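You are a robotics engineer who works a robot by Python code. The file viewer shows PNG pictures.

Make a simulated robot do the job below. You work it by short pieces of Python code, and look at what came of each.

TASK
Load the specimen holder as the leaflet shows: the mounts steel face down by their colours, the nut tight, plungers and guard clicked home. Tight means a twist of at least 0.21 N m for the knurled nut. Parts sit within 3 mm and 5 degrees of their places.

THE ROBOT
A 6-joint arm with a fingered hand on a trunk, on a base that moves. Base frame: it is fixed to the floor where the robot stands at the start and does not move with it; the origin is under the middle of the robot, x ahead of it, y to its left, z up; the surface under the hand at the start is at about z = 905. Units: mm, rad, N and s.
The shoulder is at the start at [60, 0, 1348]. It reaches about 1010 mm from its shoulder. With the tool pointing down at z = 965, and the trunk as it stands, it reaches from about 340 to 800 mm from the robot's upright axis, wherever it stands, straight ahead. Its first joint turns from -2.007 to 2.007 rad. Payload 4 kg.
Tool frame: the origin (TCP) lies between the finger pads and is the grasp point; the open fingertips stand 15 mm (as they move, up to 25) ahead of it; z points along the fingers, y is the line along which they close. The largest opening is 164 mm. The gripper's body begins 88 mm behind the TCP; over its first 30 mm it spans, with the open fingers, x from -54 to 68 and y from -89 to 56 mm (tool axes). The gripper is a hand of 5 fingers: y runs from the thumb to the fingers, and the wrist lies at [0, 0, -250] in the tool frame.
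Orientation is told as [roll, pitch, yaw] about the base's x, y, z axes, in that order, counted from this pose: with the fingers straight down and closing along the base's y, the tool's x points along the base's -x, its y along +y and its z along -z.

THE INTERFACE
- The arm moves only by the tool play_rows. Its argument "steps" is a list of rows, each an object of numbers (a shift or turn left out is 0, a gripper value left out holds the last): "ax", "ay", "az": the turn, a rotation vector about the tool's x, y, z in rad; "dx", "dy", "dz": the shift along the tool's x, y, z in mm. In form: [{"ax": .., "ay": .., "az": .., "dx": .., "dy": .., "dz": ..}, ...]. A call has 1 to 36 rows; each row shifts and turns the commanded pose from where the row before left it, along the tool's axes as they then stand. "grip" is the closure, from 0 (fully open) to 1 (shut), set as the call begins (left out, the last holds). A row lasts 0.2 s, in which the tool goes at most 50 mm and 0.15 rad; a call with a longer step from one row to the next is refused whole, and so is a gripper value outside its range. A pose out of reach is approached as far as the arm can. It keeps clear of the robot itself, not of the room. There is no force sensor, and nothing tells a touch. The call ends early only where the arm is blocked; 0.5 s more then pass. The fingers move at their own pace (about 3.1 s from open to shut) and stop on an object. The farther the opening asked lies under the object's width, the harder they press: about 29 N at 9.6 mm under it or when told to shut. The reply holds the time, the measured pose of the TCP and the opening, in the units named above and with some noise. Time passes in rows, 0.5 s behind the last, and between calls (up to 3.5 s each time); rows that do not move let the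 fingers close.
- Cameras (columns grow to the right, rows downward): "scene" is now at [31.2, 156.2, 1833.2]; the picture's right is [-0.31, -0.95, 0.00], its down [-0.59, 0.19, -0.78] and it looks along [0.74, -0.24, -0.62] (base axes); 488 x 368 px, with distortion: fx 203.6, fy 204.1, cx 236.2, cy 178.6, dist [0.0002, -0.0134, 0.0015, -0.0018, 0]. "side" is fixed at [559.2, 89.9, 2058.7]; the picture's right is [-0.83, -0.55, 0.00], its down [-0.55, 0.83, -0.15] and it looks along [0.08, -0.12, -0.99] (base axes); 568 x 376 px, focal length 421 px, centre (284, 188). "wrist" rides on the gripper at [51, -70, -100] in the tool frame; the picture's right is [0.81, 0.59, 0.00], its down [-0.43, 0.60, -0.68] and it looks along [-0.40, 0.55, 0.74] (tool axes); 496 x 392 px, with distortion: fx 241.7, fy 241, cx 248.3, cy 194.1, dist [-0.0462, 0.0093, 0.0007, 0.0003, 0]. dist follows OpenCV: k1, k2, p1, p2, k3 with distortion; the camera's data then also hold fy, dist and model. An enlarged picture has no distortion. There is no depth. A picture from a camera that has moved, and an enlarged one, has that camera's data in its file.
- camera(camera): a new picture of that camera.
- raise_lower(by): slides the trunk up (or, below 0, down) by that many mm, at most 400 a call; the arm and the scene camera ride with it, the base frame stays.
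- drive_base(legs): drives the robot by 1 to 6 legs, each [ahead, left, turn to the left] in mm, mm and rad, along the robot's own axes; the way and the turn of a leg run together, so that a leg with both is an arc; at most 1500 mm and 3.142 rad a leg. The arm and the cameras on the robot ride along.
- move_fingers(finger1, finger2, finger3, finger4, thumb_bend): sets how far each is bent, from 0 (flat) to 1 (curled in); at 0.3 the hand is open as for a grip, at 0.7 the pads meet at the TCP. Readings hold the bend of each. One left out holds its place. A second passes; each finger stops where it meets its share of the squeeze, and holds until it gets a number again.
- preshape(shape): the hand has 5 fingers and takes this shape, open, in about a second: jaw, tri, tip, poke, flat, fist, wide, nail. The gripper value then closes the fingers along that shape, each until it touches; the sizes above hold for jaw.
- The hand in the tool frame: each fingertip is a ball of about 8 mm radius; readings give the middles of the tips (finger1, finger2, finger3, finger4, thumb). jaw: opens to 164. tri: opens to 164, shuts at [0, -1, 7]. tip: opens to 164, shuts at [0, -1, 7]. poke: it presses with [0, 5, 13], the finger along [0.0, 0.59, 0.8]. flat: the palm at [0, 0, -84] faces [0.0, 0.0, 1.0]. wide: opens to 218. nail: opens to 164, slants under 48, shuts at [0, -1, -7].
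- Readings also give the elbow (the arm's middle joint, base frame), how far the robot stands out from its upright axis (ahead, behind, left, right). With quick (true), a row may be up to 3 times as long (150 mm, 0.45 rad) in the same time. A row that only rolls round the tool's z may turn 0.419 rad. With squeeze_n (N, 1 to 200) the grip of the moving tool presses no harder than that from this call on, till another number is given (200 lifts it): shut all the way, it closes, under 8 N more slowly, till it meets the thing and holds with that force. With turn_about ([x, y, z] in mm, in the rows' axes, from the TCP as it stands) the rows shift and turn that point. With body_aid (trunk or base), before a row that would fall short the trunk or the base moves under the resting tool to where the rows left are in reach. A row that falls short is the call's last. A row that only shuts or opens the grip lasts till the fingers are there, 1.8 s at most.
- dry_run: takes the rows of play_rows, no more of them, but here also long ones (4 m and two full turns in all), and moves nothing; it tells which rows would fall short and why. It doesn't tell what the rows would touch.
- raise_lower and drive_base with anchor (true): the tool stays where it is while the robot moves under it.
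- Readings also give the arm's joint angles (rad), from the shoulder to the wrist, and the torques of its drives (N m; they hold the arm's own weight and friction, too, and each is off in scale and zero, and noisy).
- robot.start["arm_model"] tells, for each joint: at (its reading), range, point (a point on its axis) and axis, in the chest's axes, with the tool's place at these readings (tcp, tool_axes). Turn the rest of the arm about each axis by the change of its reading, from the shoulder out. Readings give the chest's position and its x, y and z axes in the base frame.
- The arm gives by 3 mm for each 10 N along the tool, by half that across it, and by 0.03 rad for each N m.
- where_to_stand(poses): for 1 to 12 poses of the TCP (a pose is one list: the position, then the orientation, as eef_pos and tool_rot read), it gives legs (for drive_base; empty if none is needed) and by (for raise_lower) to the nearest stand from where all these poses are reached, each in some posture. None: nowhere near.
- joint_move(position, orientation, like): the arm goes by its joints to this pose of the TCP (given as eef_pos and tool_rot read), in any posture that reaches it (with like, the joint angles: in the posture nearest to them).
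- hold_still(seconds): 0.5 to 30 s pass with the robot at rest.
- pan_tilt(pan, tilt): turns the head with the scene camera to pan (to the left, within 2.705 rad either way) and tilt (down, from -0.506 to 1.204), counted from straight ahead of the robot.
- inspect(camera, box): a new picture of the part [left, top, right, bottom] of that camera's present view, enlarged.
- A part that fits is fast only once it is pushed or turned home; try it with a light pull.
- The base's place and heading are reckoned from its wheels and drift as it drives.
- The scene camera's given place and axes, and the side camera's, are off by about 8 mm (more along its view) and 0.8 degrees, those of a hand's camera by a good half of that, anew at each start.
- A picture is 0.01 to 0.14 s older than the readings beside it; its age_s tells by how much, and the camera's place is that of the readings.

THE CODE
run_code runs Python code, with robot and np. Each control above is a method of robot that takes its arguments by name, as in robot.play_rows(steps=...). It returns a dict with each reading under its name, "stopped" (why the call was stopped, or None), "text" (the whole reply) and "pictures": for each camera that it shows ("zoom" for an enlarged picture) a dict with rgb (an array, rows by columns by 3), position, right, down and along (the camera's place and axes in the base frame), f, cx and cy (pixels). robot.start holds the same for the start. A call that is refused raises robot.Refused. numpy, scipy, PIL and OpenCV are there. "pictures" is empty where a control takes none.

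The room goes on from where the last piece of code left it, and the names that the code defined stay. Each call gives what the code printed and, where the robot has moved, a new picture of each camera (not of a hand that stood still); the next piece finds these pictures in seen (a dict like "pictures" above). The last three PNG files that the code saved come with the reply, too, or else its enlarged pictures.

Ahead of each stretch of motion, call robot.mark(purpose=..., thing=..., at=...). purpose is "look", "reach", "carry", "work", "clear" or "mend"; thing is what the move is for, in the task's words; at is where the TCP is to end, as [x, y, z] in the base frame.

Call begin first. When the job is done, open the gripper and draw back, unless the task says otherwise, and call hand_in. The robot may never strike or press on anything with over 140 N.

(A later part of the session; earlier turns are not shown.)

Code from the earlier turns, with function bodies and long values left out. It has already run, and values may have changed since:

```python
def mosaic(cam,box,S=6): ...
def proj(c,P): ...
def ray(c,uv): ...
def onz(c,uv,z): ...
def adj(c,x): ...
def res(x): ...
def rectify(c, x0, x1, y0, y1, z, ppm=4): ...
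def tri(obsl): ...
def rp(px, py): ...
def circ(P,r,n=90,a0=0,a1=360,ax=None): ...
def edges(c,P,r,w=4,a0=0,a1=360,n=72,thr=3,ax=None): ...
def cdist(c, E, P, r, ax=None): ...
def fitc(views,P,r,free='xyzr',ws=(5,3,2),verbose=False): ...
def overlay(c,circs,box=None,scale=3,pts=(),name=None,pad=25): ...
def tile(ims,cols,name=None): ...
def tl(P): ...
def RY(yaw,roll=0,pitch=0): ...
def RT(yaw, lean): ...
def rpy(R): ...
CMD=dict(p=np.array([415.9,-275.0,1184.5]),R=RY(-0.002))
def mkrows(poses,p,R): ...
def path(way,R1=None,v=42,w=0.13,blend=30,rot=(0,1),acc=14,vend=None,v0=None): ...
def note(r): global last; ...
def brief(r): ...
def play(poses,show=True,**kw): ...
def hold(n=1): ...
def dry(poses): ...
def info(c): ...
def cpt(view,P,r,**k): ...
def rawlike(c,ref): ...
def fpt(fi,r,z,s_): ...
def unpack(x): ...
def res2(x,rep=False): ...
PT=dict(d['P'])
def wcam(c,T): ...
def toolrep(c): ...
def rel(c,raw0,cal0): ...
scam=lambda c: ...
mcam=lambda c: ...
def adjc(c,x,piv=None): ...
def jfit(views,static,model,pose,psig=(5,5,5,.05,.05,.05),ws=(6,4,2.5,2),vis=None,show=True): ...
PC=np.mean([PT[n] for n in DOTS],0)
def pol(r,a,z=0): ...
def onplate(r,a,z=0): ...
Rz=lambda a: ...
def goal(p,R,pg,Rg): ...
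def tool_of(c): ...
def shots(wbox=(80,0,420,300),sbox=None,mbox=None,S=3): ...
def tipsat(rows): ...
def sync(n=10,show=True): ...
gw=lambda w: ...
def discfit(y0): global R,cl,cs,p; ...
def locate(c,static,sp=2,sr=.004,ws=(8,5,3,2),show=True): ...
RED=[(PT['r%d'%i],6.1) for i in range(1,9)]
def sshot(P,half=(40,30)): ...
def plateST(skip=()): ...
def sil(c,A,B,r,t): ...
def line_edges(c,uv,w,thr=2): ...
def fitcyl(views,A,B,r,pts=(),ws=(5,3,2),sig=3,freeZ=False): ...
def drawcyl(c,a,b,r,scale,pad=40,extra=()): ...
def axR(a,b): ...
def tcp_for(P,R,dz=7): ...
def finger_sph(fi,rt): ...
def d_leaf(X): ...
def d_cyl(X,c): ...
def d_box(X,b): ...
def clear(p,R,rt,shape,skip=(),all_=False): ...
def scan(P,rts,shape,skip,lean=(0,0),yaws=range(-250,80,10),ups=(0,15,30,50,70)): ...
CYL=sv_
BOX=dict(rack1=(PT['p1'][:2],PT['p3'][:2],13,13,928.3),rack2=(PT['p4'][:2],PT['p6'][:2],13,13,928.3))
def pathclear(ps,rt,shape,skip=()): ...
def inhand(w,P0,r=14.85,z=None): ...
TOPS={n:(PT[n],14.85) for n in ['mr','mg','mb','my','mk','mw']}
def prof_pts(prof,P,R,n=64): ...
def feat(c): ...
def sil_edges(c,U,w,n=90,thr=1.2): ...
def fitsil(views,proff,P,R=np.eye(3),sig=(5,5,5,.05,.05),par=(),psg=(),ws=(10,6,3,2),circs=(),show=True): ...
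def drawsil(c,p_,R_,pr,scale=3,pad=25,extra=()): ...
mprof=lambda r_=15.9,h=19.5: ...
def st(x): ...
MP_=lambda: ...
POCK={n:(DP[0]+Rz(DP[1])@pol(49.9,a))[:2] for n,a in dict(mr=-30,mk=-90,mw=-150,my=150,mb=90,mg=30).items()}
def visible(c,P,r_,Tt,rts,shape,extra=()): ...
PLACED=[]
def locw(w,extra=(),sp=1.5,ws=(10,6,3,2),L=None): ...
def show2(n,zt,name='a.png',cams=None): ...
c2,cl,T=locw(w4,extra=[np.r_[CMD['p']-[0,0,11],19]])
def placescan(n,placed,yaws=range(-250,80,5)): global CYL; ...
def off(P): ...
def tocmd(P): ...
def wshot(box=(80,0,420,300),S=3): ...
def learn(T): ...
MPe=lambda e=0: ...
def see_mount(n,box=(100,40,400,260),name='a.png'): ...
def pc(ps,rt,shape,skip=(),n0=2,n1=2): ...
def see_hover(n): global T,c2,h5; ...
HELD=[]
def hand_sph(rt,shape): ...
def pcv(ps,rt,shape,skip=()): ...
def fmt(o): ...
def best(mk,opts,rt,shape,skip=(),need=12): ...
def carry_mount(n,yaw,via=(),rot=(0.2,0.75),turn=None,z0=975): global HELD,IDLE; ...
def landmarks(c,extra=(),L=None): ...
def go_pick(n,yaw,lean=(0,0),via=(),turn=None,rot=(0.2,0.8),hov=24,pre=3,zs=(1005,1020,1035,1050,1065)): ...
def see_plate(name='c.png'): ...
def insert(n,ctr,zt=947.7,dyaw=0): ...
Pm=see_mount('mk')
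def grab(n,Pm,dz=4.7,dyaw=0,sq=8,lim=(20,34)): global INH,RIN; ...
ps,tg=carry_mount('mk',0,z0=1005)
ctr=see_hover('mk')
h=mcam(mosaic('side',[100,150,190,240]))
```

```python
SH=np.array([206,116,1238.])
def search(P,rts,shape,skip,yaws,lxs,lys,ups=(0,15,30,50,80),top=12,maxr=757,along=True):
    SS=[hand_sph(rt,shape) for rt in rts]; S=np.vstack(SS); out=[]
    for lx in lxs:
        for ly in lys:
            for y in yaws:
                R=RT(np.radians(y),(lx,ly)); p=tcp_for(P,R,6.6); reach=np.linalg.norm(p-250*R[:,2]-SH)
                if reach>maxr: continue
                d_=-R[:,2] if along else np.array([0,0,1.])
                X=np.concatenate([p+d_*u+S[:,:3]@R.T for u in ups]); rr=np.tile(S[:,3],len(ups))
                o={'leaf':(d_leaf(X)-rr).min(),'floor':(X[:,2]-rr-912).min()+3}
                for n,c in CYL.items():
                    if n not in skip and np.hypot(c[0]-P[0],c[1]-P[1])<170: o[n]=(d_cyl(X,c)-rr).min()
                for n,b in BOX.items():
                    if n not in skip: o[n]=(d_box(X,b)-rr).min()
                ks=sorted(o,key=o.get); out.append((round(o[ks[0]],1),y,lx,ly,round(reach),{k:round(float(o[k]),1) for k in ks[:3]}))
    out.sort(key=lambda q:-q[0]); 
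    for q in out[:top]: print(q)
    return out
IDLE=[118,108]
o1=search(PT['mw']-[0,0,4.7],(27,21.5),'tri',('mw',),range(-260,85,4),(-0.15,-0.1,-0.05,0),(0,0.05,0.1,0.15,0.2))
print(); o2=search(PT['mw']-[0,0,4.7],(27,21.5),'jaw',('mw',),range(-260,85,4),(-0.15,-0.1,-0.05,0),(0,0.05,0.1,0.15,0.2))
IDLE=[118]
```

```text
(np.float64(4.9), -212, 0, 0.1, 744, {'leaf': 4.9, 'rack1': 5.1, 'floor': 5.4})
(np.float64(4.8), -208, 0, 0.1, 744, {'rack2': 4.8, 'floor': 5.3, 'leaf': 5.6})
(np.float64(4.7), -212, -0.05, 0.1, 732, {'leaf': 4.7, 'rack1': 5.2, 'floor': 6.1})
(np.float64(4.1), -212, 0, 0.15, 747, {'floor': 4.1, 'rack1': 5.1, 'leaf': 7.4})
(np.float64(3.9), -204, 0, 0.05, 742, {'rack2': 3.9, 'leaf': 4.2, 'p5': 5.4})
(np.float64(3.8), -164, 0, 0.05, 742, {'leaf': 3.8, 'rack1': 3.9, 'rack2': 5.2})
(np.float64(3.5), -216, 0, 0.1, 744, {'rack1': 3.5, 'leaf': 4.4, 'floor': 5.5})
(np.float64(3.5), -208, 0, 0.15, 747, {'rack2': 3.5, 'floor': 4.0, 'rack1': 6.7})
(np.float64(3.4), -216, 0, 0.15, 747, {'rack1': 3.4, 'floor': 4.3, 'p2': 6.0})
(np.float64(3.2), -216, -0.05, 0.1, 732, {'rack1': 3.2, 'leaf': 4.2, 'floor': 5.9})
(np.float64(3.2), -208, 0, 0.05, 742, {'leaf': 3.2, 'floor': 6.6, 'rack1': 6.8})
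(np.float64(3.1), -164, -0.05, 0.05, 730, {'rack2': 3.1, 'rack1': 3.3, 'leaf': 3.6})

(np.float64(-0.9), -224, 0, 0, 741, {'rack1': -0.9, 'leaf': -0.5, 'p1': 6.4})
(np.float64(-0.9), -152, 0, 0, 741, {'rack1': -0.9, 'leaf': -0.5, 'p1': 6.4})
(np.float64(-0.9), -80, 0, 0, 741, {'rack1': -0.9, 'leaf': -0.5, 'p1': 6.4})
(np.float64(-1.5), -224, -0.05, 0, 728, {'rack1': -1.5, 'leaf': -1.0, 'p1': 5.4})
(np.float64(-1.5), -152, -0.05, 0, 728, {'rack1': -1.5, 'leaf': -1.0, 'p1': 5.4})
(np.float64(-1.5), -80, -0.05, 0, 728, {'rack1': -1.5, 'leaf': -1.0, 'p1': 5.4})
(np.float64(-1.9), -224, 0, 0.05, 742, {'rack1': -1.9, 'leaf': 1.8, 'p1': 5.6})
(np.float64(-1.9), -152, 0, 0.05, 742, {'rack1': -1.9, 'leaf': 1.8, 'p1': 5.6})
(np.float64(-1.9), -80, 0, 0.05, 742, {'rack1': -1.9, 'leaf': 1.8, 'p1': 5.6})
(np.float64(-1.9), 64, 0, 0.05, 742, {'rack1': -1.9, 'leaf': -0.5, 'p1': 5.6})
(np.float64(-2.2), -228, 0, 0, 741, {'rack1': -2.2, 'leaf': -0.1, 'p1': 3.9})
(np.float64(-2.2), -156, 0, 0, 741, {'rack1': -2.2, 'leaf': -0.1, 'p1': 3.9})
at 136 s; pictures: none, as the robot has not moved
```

```python
IDLE=[118,102,92]; keep=dict(CYL); CYL.pop('mw')
for y0,ln_ in [(-212,(0,0.1)),(-208,(0,0.07)),(-164,(0,0.05)),(-164,(-0.02,0.06)),(-164,(0,0.08))]:
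    R0_=RT(np.radians(y0),ln_); out=[]
    for y in range(-270,60,3):
        R=Rz(np.radians(y-y0))@R0_
        v,k=min(clear(tcp_for(np.r_[POCK['mw'],941.7+u],R,6.6),R,rt,'tri') for rt in (21.5,26.5) for u in (0,15,30,50))
        if v>-2.5: out.append('%d:%.1f%s'%(y,v,k))
    print(y0,ln_,' '.join(out))
CYL=keep; IDLE=[118,108,100]
o1=search(PT['mw']-[0,0,5],(26.5,21.5),'tri',('mw',),range(-172,-154,2),(-0.04,-0.02,0,0.02),(0.04,0.06,0.08))
IDLE=[118]
```

```text
-212 (0, 0.1) -219:-0.9hub -126:-2.2dn -123:-0.7dn -120:-1.5hub -75:-2.1mk -72:-1.6mk -69:-0.8mk -66:0.1mk -63:0.8my -60:-0.1my -57:-0.9my -54:-1.6my -51:-2.1my
-208 (0, 0.07) -222:-2.3hub -219:-0.6hub -126:-2.3dn -123:-1.2hub -120:-2.3hub -75:-2.3mk -72:-1.7mk -69:-0.9mk -66:0.0mk -63:0.4my -60:-0.5my -57:-1.4my -54:-2.1my
-164 (0, 0.05) -222:-2.2hub -219:-0.6hub -126:-2.5dn -123:-2.0hub -75:-1.9mk -72:-1.1mk -69:-0.3mk -66:0.5my -63:-0.5my -60:-1.4my -57:-2.0my
-164 (-0.02, 0.06) -222:-2.5hub -219:-0.8hub -126:-2.4dn -123:-1.6hub -75:-1.9mk -72:-1.1mk -69:-0.3mk -66:0.6mk -63:0.1my -60:-0.7my -57:-1.6my -54:-2.3my
-164 (0, 0.08) -219:-1.3hub -126:-2.5dn -123:-1.8hub -78:-2.2mk -75:-1.5mk -72:-0.8mk -69:0.2mk -66:0.9my -63:-0.1my -60:-0.9my -57:-1.6my -54:-2.3my
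(np.float64(4.0), -164, 0.02, 0.06, 748, {'rack1': 4.0, 'leaf': 4.5, 'rack2': 5.0})
(np.float64(3.8), -164, 0, 0.06, 743, {'rack1': 3.8, 'rack2': 4.4, 'leaf': 4.4})
(np.float64(3.7), -164, 0.02, 0.08, 749, {'rack1': 3.7, 'rack2': 4.9, 'floor': 5.5})
(np.float64(3.6), -164, -0.02, 0.06, 738, {'rack1': 3.6, 'rack2': 4.0, 'leaf': 4.4})
(np.float64(3.6), -164, 0.02, 0.04, 747, {'leaf': 3.6, 'rack1': 4.3, 'rack2': 5.1})
(np.float64(3.5), -164, 0, 0.04, 742, {'leaf': 3.5, 'rack1': 4.1, 'rack2': 4.5})
(np.float64(3.5), -164, 0, 0.08, 744, {'rack1': 3.5, 'rack2': 4.3, 'floor': 5.3})
(np.float64(3.4), -164, -0.02, 0.04, 737, {'leaf': 3.4, 'rack1': 3.9, 'rack2': 4.1})
(np.float64(3.3), -164, -0.04, 0.04, 732, {'leaf': 3.3, 'rack2': 3.4, 'rack1': 3.6})
(np.float64(3.2), -164, -0.04, 0.06, 733, {'rack2': 3.2, 'rack1': 3.3, 'leaf': 4.3})
(np.float64(3.2), -164, -0.02, 0.08, 739, {'rack1': 3.2, 'rack2': 3.8, 'floor': 5.2})
(np.float64(3.1), -162, 0.02, 0.04, 747, {'leaf': 3.1, 'rack1': 3.3, 'floor': 6.6})
at 136 s; pictures: none, as the robot has not moved
```

```python
def go_pick(n,yaw,lean=(0,0),via=(),turn=None,rot=(0.2,0.8),hov=24,pre=3,zs=(1005,1020,1035,1050,1065),dz=4.7,rt=28,along=False,shape='tri'):
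    Rg=RT(np.radians(yaw),lean); up=-Rg[:,2] if along else np.array([0,0,1.])
    tg=tocmd(tcp_for(PT[n]-[0,0,dz],Rg,6.6))+up*hov; a=CMD['p'].copy()
    mk=lambda zt,bl: hold(pre)+path([np.r_[a[:2],zt]]+[np.r_[v[:2],zt] for v in via]+[tg+up*min(zt-tg[2],45),tg],Rg if turn is None else (Rg,turn),v=46,acc=12,blend=bl,rot=rot,w=0.145)
    ps=best(mk,[(z,b) for z in zs for b in (36,20)],rt,shape,(n,)); print(dry(ps[:36])[:140])
    return ps,tg
ps,tg=go_pick('mw',-164,(0,0.06),via=[(700,170),(860,262)],rot=(0.14,0.72),hov=38,zs=(1035,1050),dz=5,along=True)
print(len(ps),tg)
for p_,R_ in ps: print(p_.round(0),np.degrees(rpy(R_)).round(0))
```

```text
option (1035, 20) rows 32 clear 2mr 2mr 2mr 3hub 9hub 10stud 8stud 9stud 12 10stud 13 24 37 53 61 50 44 44 50 64 81 75 65 57 50 46 48 32 11 8leaf 7leaf 6leaf
every row is in reach
fingertips at the last pose, as now bent (base frame): [[1022.0, 266.0, 963.0], [957.0, 196.0, 964.0], [932.0, 188.0, 
32 [939.6  205.91 971.5 ]
[610. -51. 948.] [0. 0. 0.]
[610. -51. 948.] [0. 0. 0.]
[610. -51. 948.] [0. 0. 0.]
[610. -51. 957.] [0. 0. 0.]
[610. -51. 978.] [0. 0. 0.]
[ 610.  -51. 1011.] [0. 0. 0.]
[ 619.  -30. 1035.] [-0. -0. -3.]
[ 629.   -5. 1035.] [ -0.  -0. -12.]
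[ 637.   15. 1035.] [  0.  -1. -20.]
[ 644.   32. 1035.] [  0.  -1. -28.]
[ 651.   49. 1035.] [  0.  -1. -36.]
[ 657.   64. 1035.] [  0.  -1. -45.]
[ 663.   79. 1035.] [  0.  -1. -53.]
[ 669.   93. 1035.] [  1.  -2. -61.]
[ 674.  107. 1035.] [  1.  -2. -70.]
[ 680.  121. 1035.] [  1.  -2. -78.]
[ 686.  135. 1035.] [  1.  -2. -86.]
[ 691.  149. 1035.] [  2.  -2. -94.]
[ 698.  162. 1035.] [   2.   -2. -103.]
[ 708.  174. 1035.] [   2.   -2. -111.]
[ 721.  182. 1035.] [   2.   -2. -119.]
[ 736.  191. 1035.] [   3.   -2. -128.]
[ 751.  199. 1035.] [   3.   -2. -136.]
[ 768.  209. 1035.] [   3.   -1. -144.]
[ 787.  220. 1035.] [   3.   -1. -152.]
[ 810.  233. 1035.] [   3.   -1. -161.]
[ 845.  253. 1035.] [   3.   -1. -164.]
[ 887.  244. 1029.] [   3.   -1. -164.]
[ 922.  220. 1021.] [   3.   -1. -164.]
[ 939.  208. 1000.] [   3.   -1. -164.]
[940. 206. 980.] [   3.   -1. -164.]
[940. 206. 972.] [   3.   -1. -164.]
at 136 s; pictures: scene, wrist, side
```

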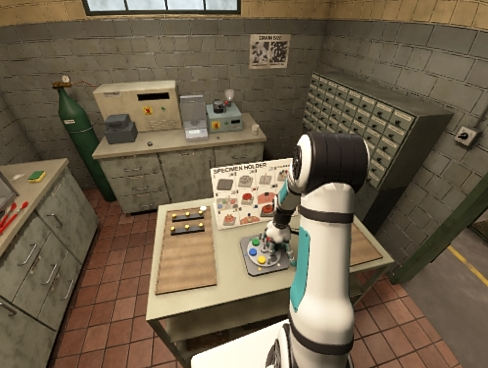

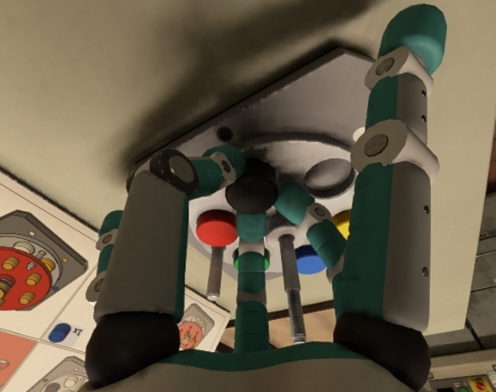

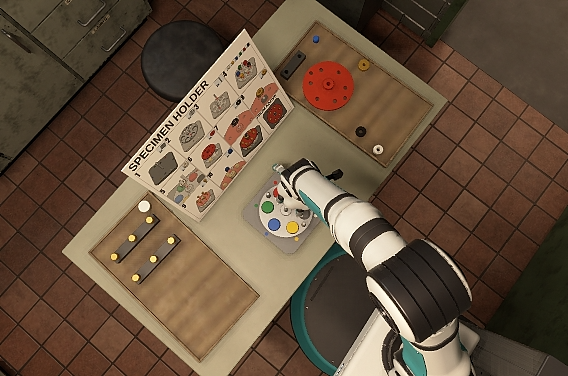

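```python
Rg=RT(np.radians(-164),(0,0.06)); tg=tocmd(tcp_for(PT['mw']-[0,0,5],Rg,6.6))-Rg[:,2]*42+[0,7,0]; a=CMD['p'].copy()
ps=hold(3)+path([np.r_[a[:2],1045],[700,170,1045],[860,258,1040],tg-Rg[:,2]*35,tg],Rg,v=46,acc=12,blend=22,rot=(0.16,0.72),w=0.145)
print(len(ps),fmt(pcv(ps,28,'tri',('mw',)))); print(dry(ps)[:30])
robot.mark(purpose='reach',thing='white mount',at=[float(x) for x in tg])
r=play(ps,grip=gw(39))
see_plate()
w=wshot(box=(0,0,496,392),S=2)
overlay(w,[np.r_[PT['mw'],15.7]]+[np.r_[PT[p_],9] for p_ in ('p1','p2','p4')],box=[0,0,3000,3000],scale=1.3,name='a.png')
```

```text
33 2mr 2mr 2mr 3hub 9hub 10stud 11 18 22 19 19 25 36 48 63 61 53 49 49 55 69 86 81 70 61 53 45 45 37 15 16 14 13
every row is in reach
fingerti
t 144.7 stopped None pos [939.2, 216.7, 974.6] cmd [939.6 213.1 975.5] rot [0.063, -0.018, -2.856] cmdrot [0.058, -0.017, -2.863] w 39.8 q [-0.155, 1.222, 0.0, 0.686, -0.068, 1.244, 1.464] tq [-0.54, -30.58, 0.77, -8.41, -0.13, 0.01, 0.07]
at 145 s; pictures: scene, wrist, side, c.png, a.png
```

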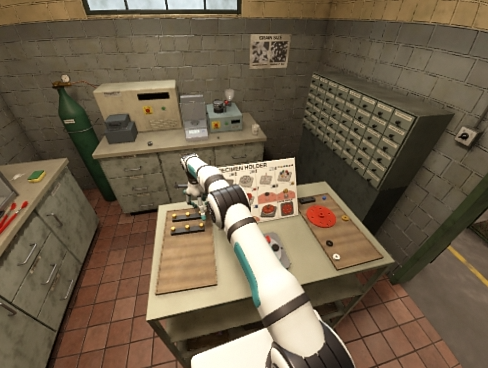

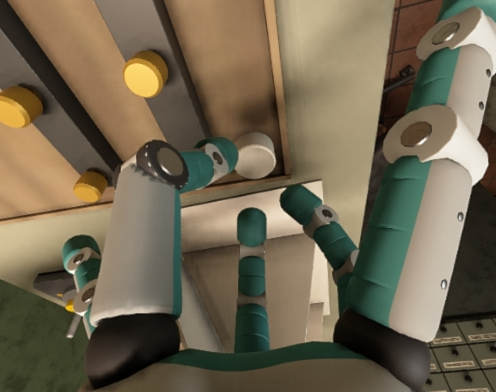

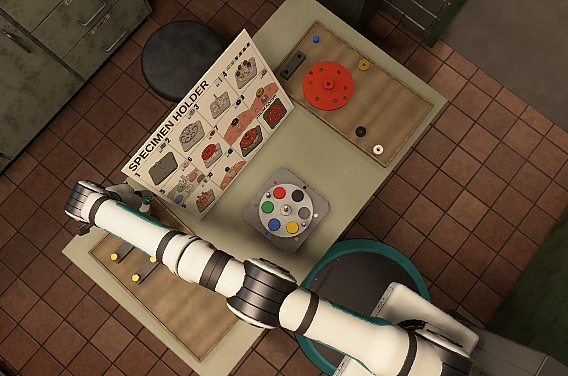

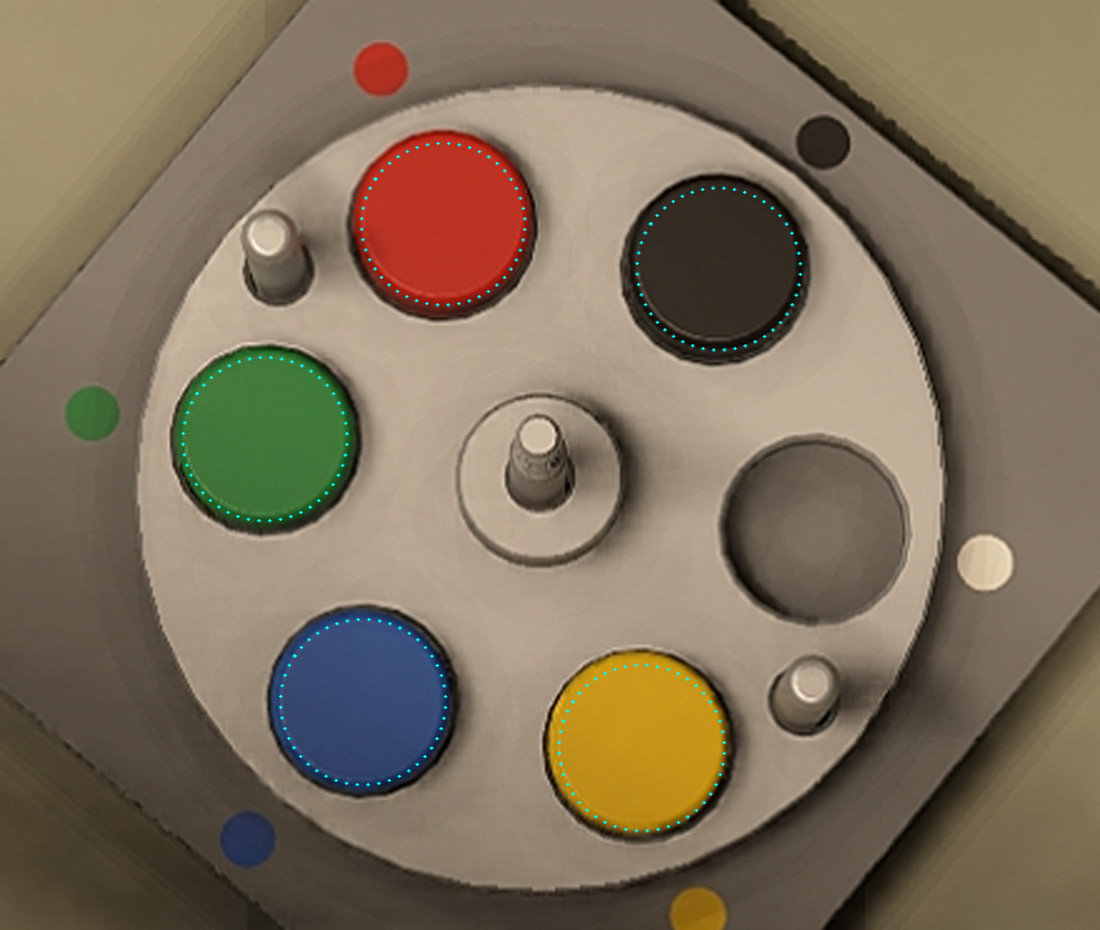

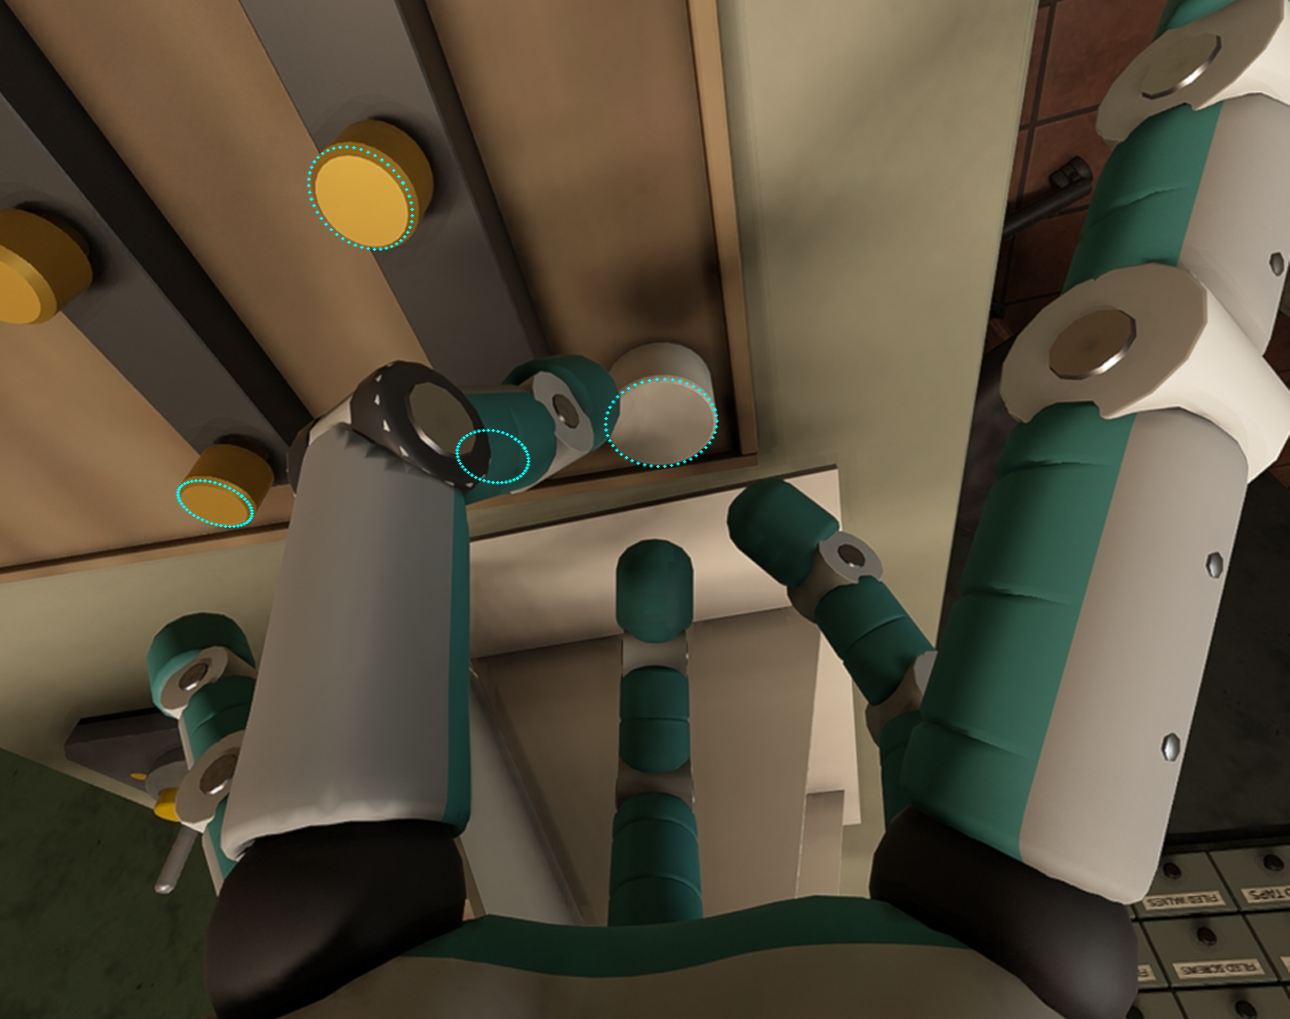

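```python
Pm=see_mount('mw',box=(150,80,350,230))
w2=wshot(box=(0,20,200,220),S=5)
overlay(w2,[np.r_[PT[p_],8] for p_ in ('p1','p2','p4','p5')]+[np.r_[PT[p_]-[0,0,z_],9.0] for p_ in ('p2','p4','p5') for z_ in (1,14)],box=[0,0,3000,3000],scale=1.1,name='b.png')
```

```text
fit [939.78 202.55 931.51] tilt deg [-0.  0.] par [0.18] n 75 in 70
 seen minus map [ 0.08 -0.45  0.01]
at 145 s; pictures: a.png, b.png
```

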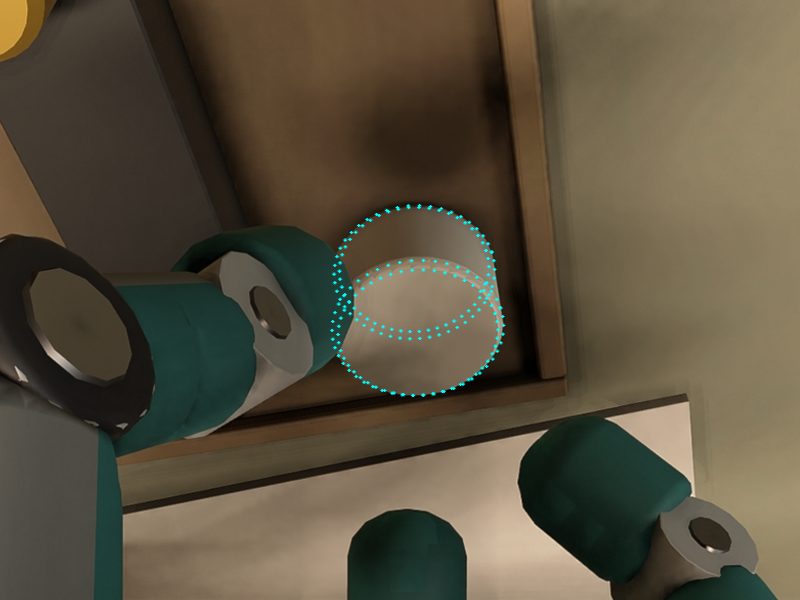

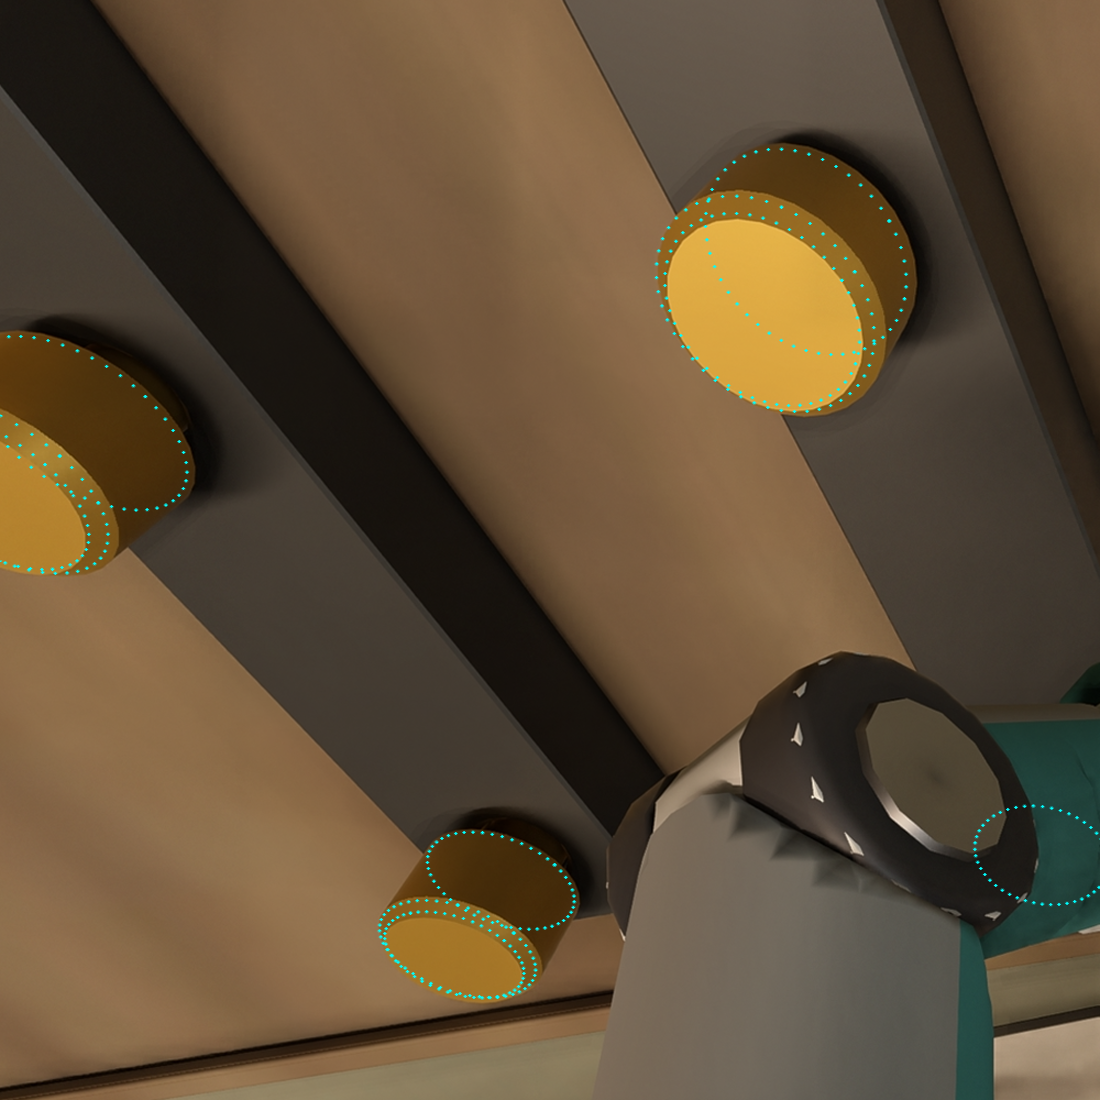

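```python
def carry_mount(n,yaw,via=(),rot=(0.2,0.75),turn=None,z0=975,first=None,zs=(1005,1020,1035,1050,1065)):
    global IDLE,HELD
    Rg=Rz(np.radians(yaw)-rpy(CMD['R'])[2])@CMD['R']; a=CMD['p'].copy()
    tg=tocmd(np.r_[POCK[n],930.3+5+19.6]-Rg@INH)
    mk=lambda zt,bl: path([np.r_[a[:2],max(z0,zt-30)] if first is None else a+first]+[np.r_[v[:2],zt] for v in via]+[np.r_[tg[:2],zt],tg],Rg if turn is None else (Rg,turn),v=46,acc=11,blend=bl,rot=rot,w=0.14)
    IDLE=[118,102,88]; CYL.pop(n,None); HELD=[np.r_[pol(8,a_,14),8] for a_ in range(0,360,60)]
    ps=best(mk,[(z,b) for z in zs for b in (36,20)],21.5,'tri'); IDLE=[118]; HELD=[]
    return ps,tg
# rehearse the carry before gripping
sv_=dict(CMD); kc=dict(CYL)
CMD['p']=tocmd(tcp_for(Pm-[0,0,5],CMD['R'],6.6)); INH=CMD['R'].T@np.array([0,0,5])+[0,0,6.6]
ps,tg=carry_mount('mw',-66,via=[(800,235),(660,130)],rot=(0.3,0.8),first=np.array([0,6,70]),zs=(1035,1050,1065))
for p_,R_ in ps: print(p_.round(0),np.degrees(rpy(R_)).round(0))
CMD.update(sv_); CYL=kc
```

```text
option (1035, 36) rows 23 clear 5rack2 7leaf 9leaf 4leaf 7leaf 32 44 57 66 76 84 62 43 29 16 7stud 8stud 20 9stud 5stud 10dn 10dn 8my
[940. 204. 942.] [   3.   -1. -164.]
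[940. 206. 961.] [   3.   -1. -164.]
[935. 209. 990.] [   3.   -1. -164.]
[ 904.  216. 1012.] [   3.   -1. -164.]
[ 860.  224. 1021.] [   3.   -1. -164.]
[ 816.  230. 1031.] [   3.   -1. -164.]
[ 782.  221. 1035.] [   3.   -1. -156.]
[ 760.  205. 1035.] [   3.   -1. -148.]
[ 742.  191. 1035.] [   3.   -1. -140.]
[ 724.  178. 1035.] [   3.   -1. -132.]
[ 708.  166. 1035.] [   3.   -1. -124.]
[ 692.  154. 1035.] [   3.   -1. -116.]
[ 677.  142. 1035.] [   3.   -1. -108.]
[ 662.  127. 1035.] [   3.   -1. -100.]
[ 649.  111. 1035.] [  3.  -1. -92.]
[ 637.   92. 1035.] [  3.  -1. -85.]
[ 624.   70. 1035.] [  3.  -1. -77.]
[ 607.   42. 1035.] [  3.  -1. -69.]
[ 584.    4. 1035.] [  3.  -1. -66.]
[ 570.  -20. 1011.] [  3.  -1. -66.]
[569. -21. 982.] [  3.  -1. -66.]
[569. -21. 964.] [  3.  -1. -66.]
[569. -21. 957.] [  3.  -1. -66.]
at 145 s; pictures: none, as the robot has not moved
```

```python
robot.mark(purpose='reach',thing='white mount',at=[float(Pm[0]),float(Pm[1]),933.1])
Rg=CMD['R']; tg=tocmd(tcp_for(Pm-[0,0,5],Rg,6.6))
r=play(path([tg+[0,0,18],tg],v=14,acc=6,blend=8),show=False); assert r['stopped'] is None
r=play(hold(1),grip=1.0,squeeze_n=8); print(r['fingertips']); assert r['stopped'] is None and 20<r['grip_width']<34
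INH=CMD['R'].T@np.array([0,0,5])+[0,0,6.6]; RIN=CMD['R'].T.copy()
a=CMD['p'].copy(); Rg=Rz(np.radians(98))@CMD['R']; tg=tocmd(np.r_[POCK['mw'],954.9]-Rg@INH)
ps=path([a+[0,2,40],a+[-25,22,95],[800,240,1045],[640,130,1050],np.r_[tg[:2],1052],tg],Rg,v=46,acc=11,blend=24,rot=(0.3,0.8),w=0.14)
IDLE=[118,102,88]; CYL.pop('mw',None); HELD=[np.r_[pol(8,a_,14),8] for a_ in range(0,360,60)]
o=pcv(ps,21.5,'tri'); print(len(ps),fmt(o)); IDLE=[118]; HELD=[]
assert min(v for v,_ in o)>3
robot.mark(purpose='carry',thing='white mount',at=[float(x) for x in tg])
r=play(ps)
ctr=see_hover('mw')
for t_ in last['fingertips']:
    P_=T[0]+T[1]@np.array(t_); print(P_, 'r from PC',np.linalg.norm(P_[:2]-PC[:2]).round(1), {n:round(float(np.linalg.norm(P_[:2]-POCK[n])),1) for n in PLACED})
```

```text
t 147.2 stopped None pos [939.2, 207.9, 931.3] cmd [939.7 203.2 933.6] rot [0.063, -0.018, -2.856] cmdrot [0.058, -0.017, -2.863] w 29.1 q [-0.141, 1.283, 0.0, 0.679, -0.07, 1.189, 1.456] tq [-0.41, -29.28, 0.8, -7.6, -0.11, 0.04, 0.04]
[[107.0, -34.0, -5.1], [13.7, 17.9, 5.5], [-13.0, 19.3, 5.7], [-108.8, -34.8, -7.8], [0.6, -21.3, 6.2]]
24 5rack2 7leaf 9leaf 13 12 38 47 62 72 84 97 84 67 54 41 28 24 26 27 24 15 10dn 10dn 8my
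t 153.0 stopped None pos [570.7, -20.1, 952.9] cmd [569.3 -21.2 956.5] rot [0.05, -0.02, -1.15] cmdrot [0.058, -0.017, -1.152] w 28.6 q [0.377, 0.377, 0.0, 2.32, 0.065, 0.394, -0.855] tq [-0.92, -15.5, 0.76, -4.96, -0.17, -0.14, 0.12]
 located: shift [-0.02  0.24 -1.39] turn [-1.47 -1.08 -1.04] {0: (20, 0.2), 1: (36, 0.3), 2: (36, 0.5), 3: (13, 0.5)}
 tool [569.55 -20.97 955.24] cmd [569.25 -21.2  956.51] [ 0.39 -1.78 -1.05]
 fit [571.37 -20.61 953.8 ] tilt deg [-0.42  0.25] par [0.4] n 76 in 72
 wrist only, off pocket [1.49 0.29]
 fit [571.25 -20.58 953.88] tilt deg [-0.59  0.24] par [0.38] n 101 in 94
 both, off pocket [1.51 0.26]
[503.43  53.2  948.93] r from PC 124.2 {'mr': 173.3, 'mb': 116.7, 'my': 75.3, 'mg': 160.6, 'mk': 148.6}
[580.66  -1.14 950.53] r from PC 34.9 {'mr': 80.3, 'mb': 64.1, 'my': 30.5, 'mg': 82.9, 'mk': 57.1}
[591.17 -25.8  950.8 ] r from PC 35.4 {'mr': 64.8, 'mb': 80.6, 'my': 57.0, 'mg': 83.5, 'mk': 30.9}
[ 579.21 -113.18  949.88] r from PC 118.7 {'mr': 113.8, 'mb': 167.7, 'my': 142.0, 'mg': 156.5, 'mk': 70.6}
[550.25 -29.01 947.8 ] r from PC 71.4 {'mr': 105.7, 'mb': 105.0, 'my': 62.7, 'mg': 121.0, 'mk': 63.8}
at 153 s; pictures: scene, wrist, side, b.png, a.png
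```

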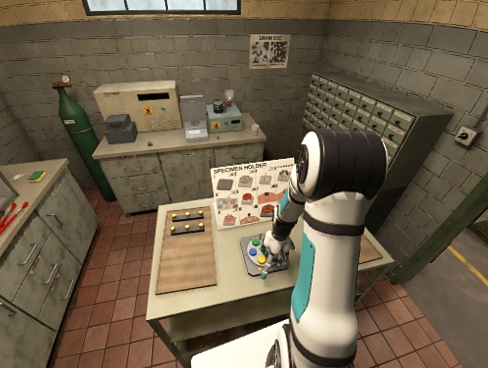

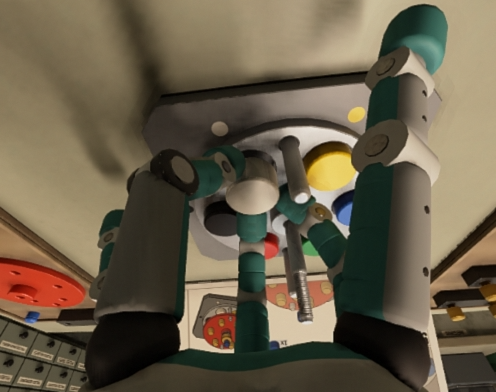

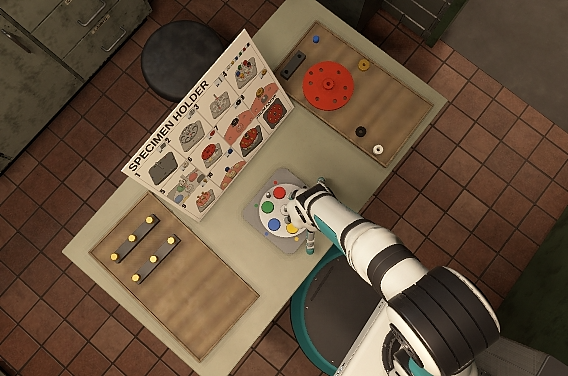

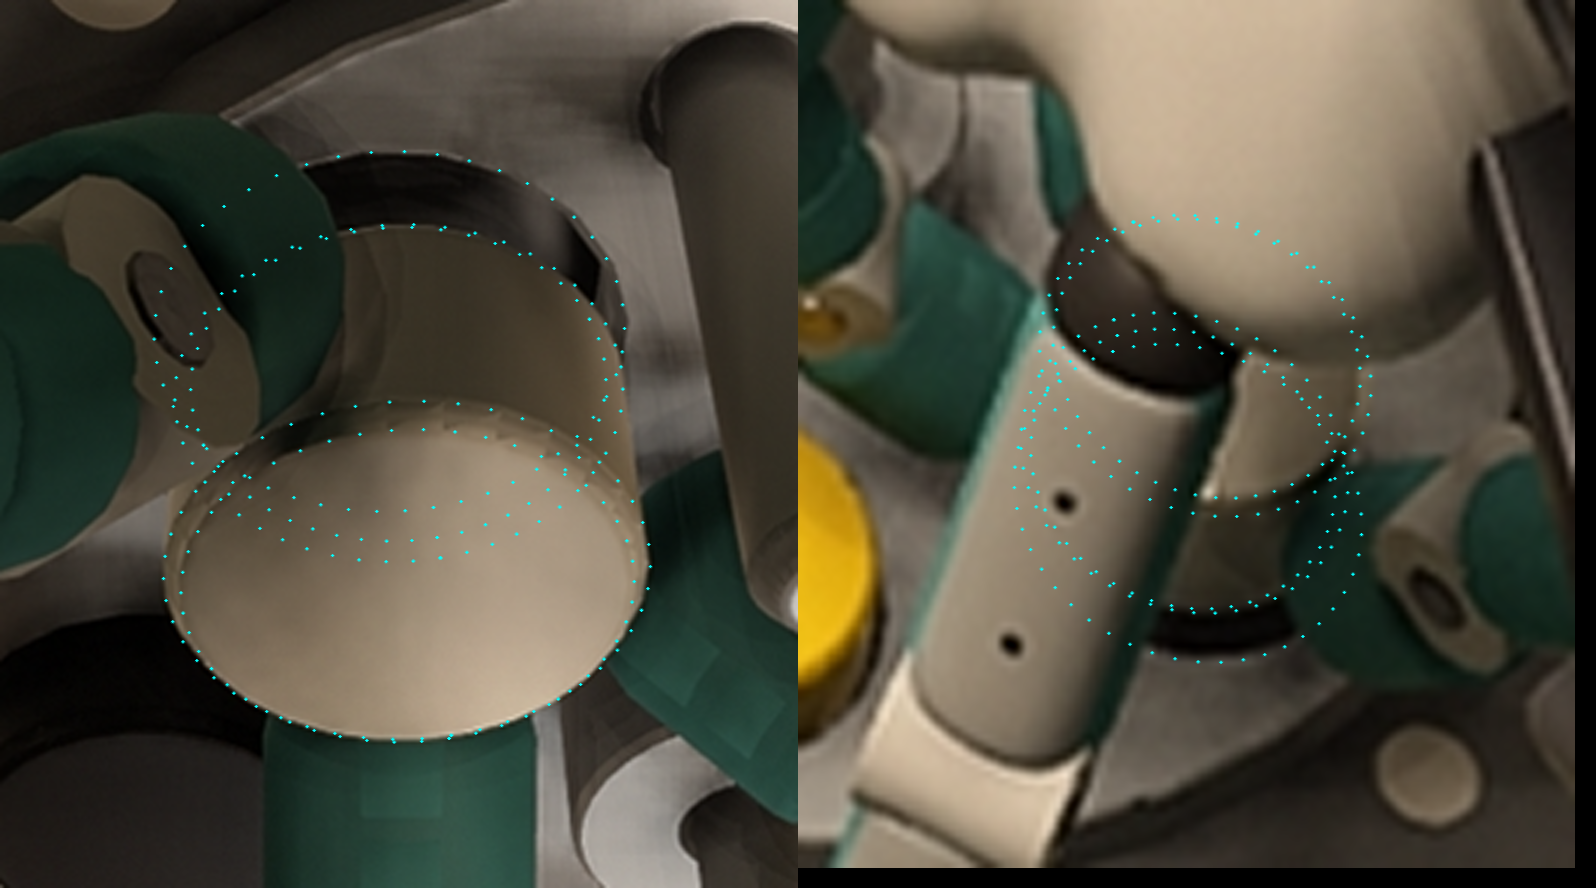

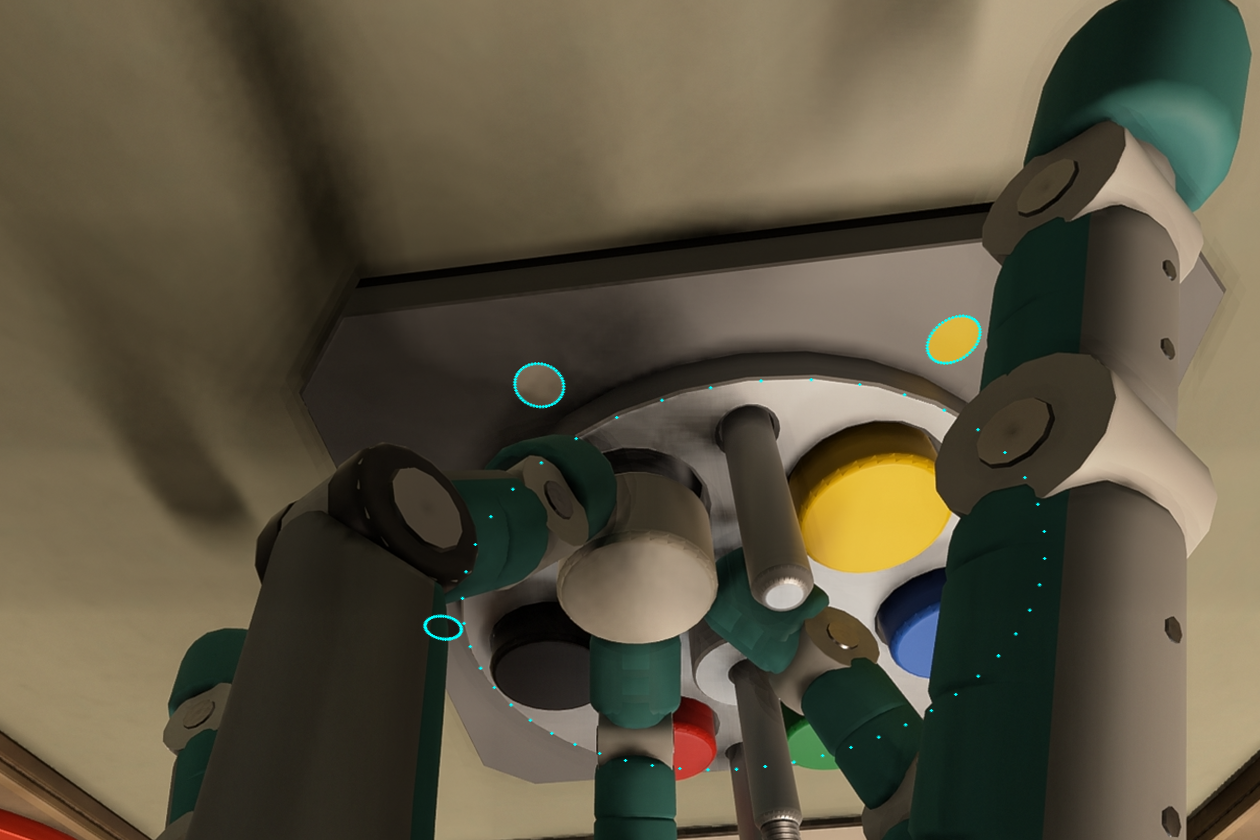

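```python
insert('mw',ctr,zt=948.4)
h=mcam(mosaic('side',[340,115,400,175]))
overlay(h,[np.r_[498.4,-284.0,922.9,13],np.r_[565.7,-301.7,919.5,14]],box=[0,0,2000,2000],scale=2.5,name='a.png')
print([k for k in PT], {k:np.round(v,1) for k,v in TOPS.items()} if isinstance(TOPS,dict) else TOPS)
print(RED)
```

```text
t 154.0 stopped None pos [570.3, -20.2, 947.0] cmd [567.7 -21.5 949.7] rot [0.053, -0.02, -1.15] cmdrot [0.058, -0.017, -1.152] w 28.5 q [0.377, 0.391, 0.0, 2.323, 0.066, 0.377, -0.859] tq [-0.99, -15.38, 0.7, -4.83, -0.14, -0.12, 0.14]
Traceback (most recent call last):
  File "code82", line 4, in <module>
    print([k for k in PT], {k:np.round(v,1) for k,v in TOPS.items()} if isinstance(TOPS,dict) else TOPS)
                              ~~~~~~~~^^^^^
ValueError: setting an array element with a sequence. The requested array has an inhomogeneous shape after 1 dimensions. The detected shape was (2,) + inhomogeneous part.
at 154 s; pictures: scene, wrist, side, a.png
```

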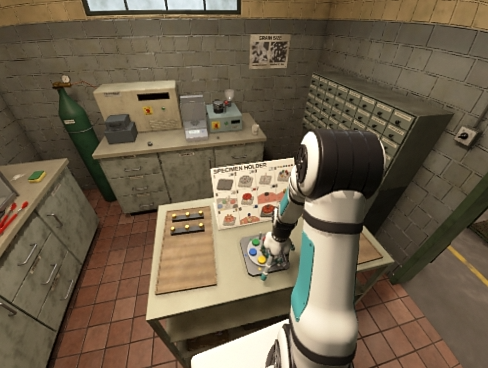

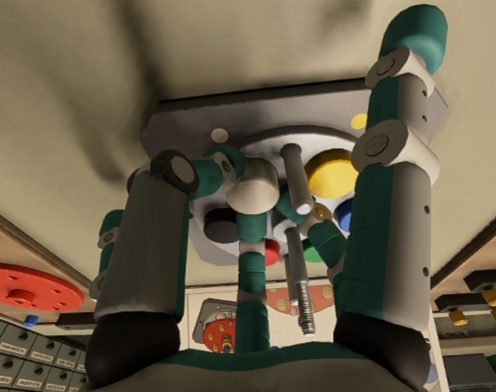

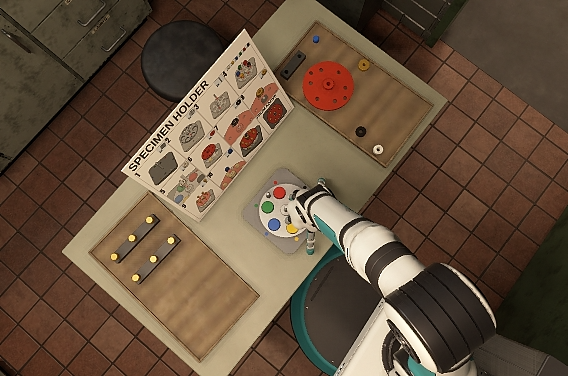

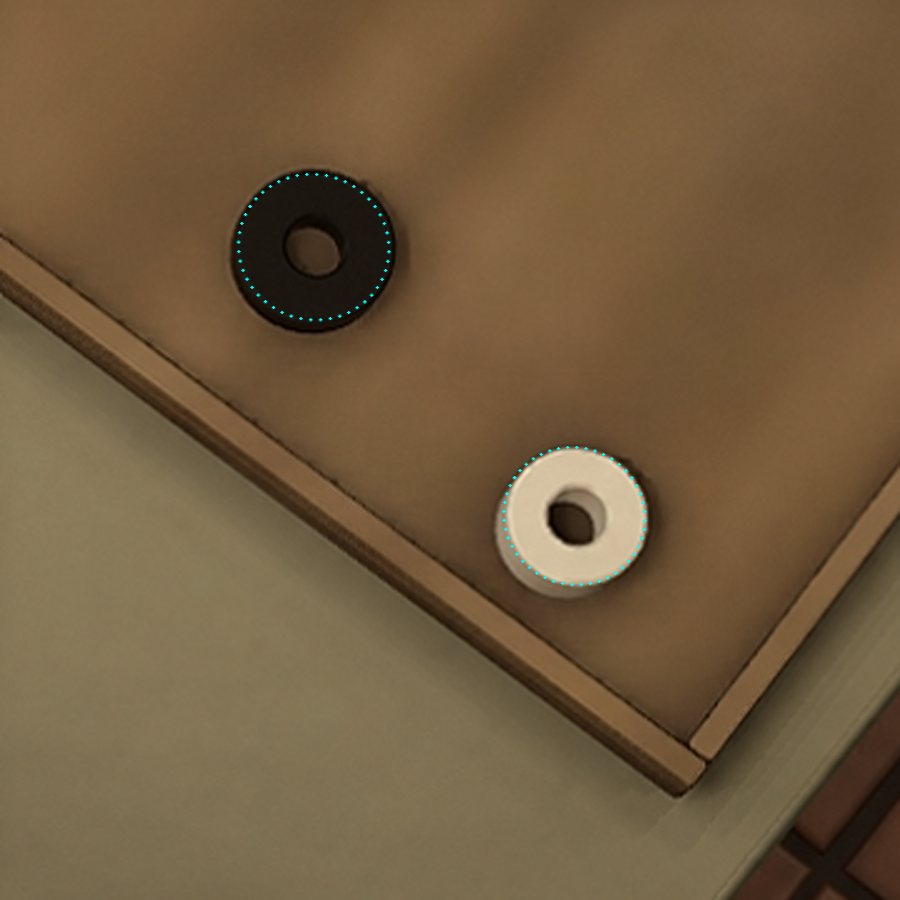

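```python
PT['sp']=np.array([498.4,-284.0,922.9]); PT['wa']=np.array([565.7,-301.7,919.5])
a=CMD['p'].copy(); Rg=RY(np.radians(-114)); tg=tocmd(np.r_[PT['sp'][:2],975])
ps=hold(3)+path([a+[0,0,75],np.r_[tg[:2]+[8,30],1025],tg],Rg,v=46,acc=12,blend=30,rot=(0.28,0.9),w=0.145)
print(len(ps),fmt(pcv(ps,26.5,'tri',('mw',)))); print(dry(ps)[:30])
robot.mark(purpose='reach',thing='spacer',at=[float(x) for x in tg])
r=play(ps,grip=gw(38))
r=robot.preshape(shape='nail'); note(r); brief(r); print(r['fingertips'],r['text'][:600])
see_plate()
```

```text
16 0my 0my 0my 2my 10 14 16 39 73 83 89 102 121 130 131 132
every row is in reach
fingerti
t 159.1 stopped None pos [500.5, -282.9, 975.2] cmd [ 498.2 -284.2  975.6] rot [0.001, 0.001, -1.985] cmdrot [0.0, 0.0, -1.99] w 36.3 q [0.939, 0.541, 0.0, 1.939, 0.002, 0.66, -0.524] tq [-0.92, -20.35, 0.66, -5.77, -0.12, -0.06, 0.14]
t 160.0 stopped None pos [500.5, -282.9, 975.2] cmd [ 498.2 -284.2  975.6] rot [0.001, 0.001, -1.985] cmdrot [0.0, 0.0, -1.99] w 155.3 q [0.939, 0.541, 0.0, 1.939, 0.002, 0.66, -0.524] tq [-0.72, -19.8, 0.79, -5.95, -0.11, -0.05, 0.1]
[[111.9, -36.5, -9.3], [51.7, 72.2, 6.8], [-52.0, 70.1, 7.2], [-113.1, -36.5, -11.7], [-1.1, -87.9, 7.2]] time_s: 160.0
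eef_pos: [500.5, -282.9, 975.2]
tool_rot: [0.001, 0.001, -1.985]
grip_width: 155.3
shape: nail
bend: [0.0, 0.31, 0.31, 0.0, 0.32]
fingertips: [[111.9, -36.5, -9.3], [51.7, 72.2, 6.8], [-52.0, 70.1, 7.2], [-113.1, -36.5, -11.7], [-1.1, -87.9, 7.2]]
joint angles: [0.939, 0.541, 0.0, 1.939, 0.002, 0.66, -0.524]
joint torques: [-0.72, -19.8, 0.79, -5.95, -0.11, -0.05, 0.1]
elbow: [333.5, -57.0, 1519.7]
trunk travel left (down, up): [-766.0, 224.0]
robot x, y, heading: [151.1, 114.9, 0.003]
stands out: [451.0, 346.0, 308.0, 502.0]
chest position: [148.8, 116.2, 1238.1]
chest axes: [[1
at 160 s; pictures: scene, wrist, side, c.png
```

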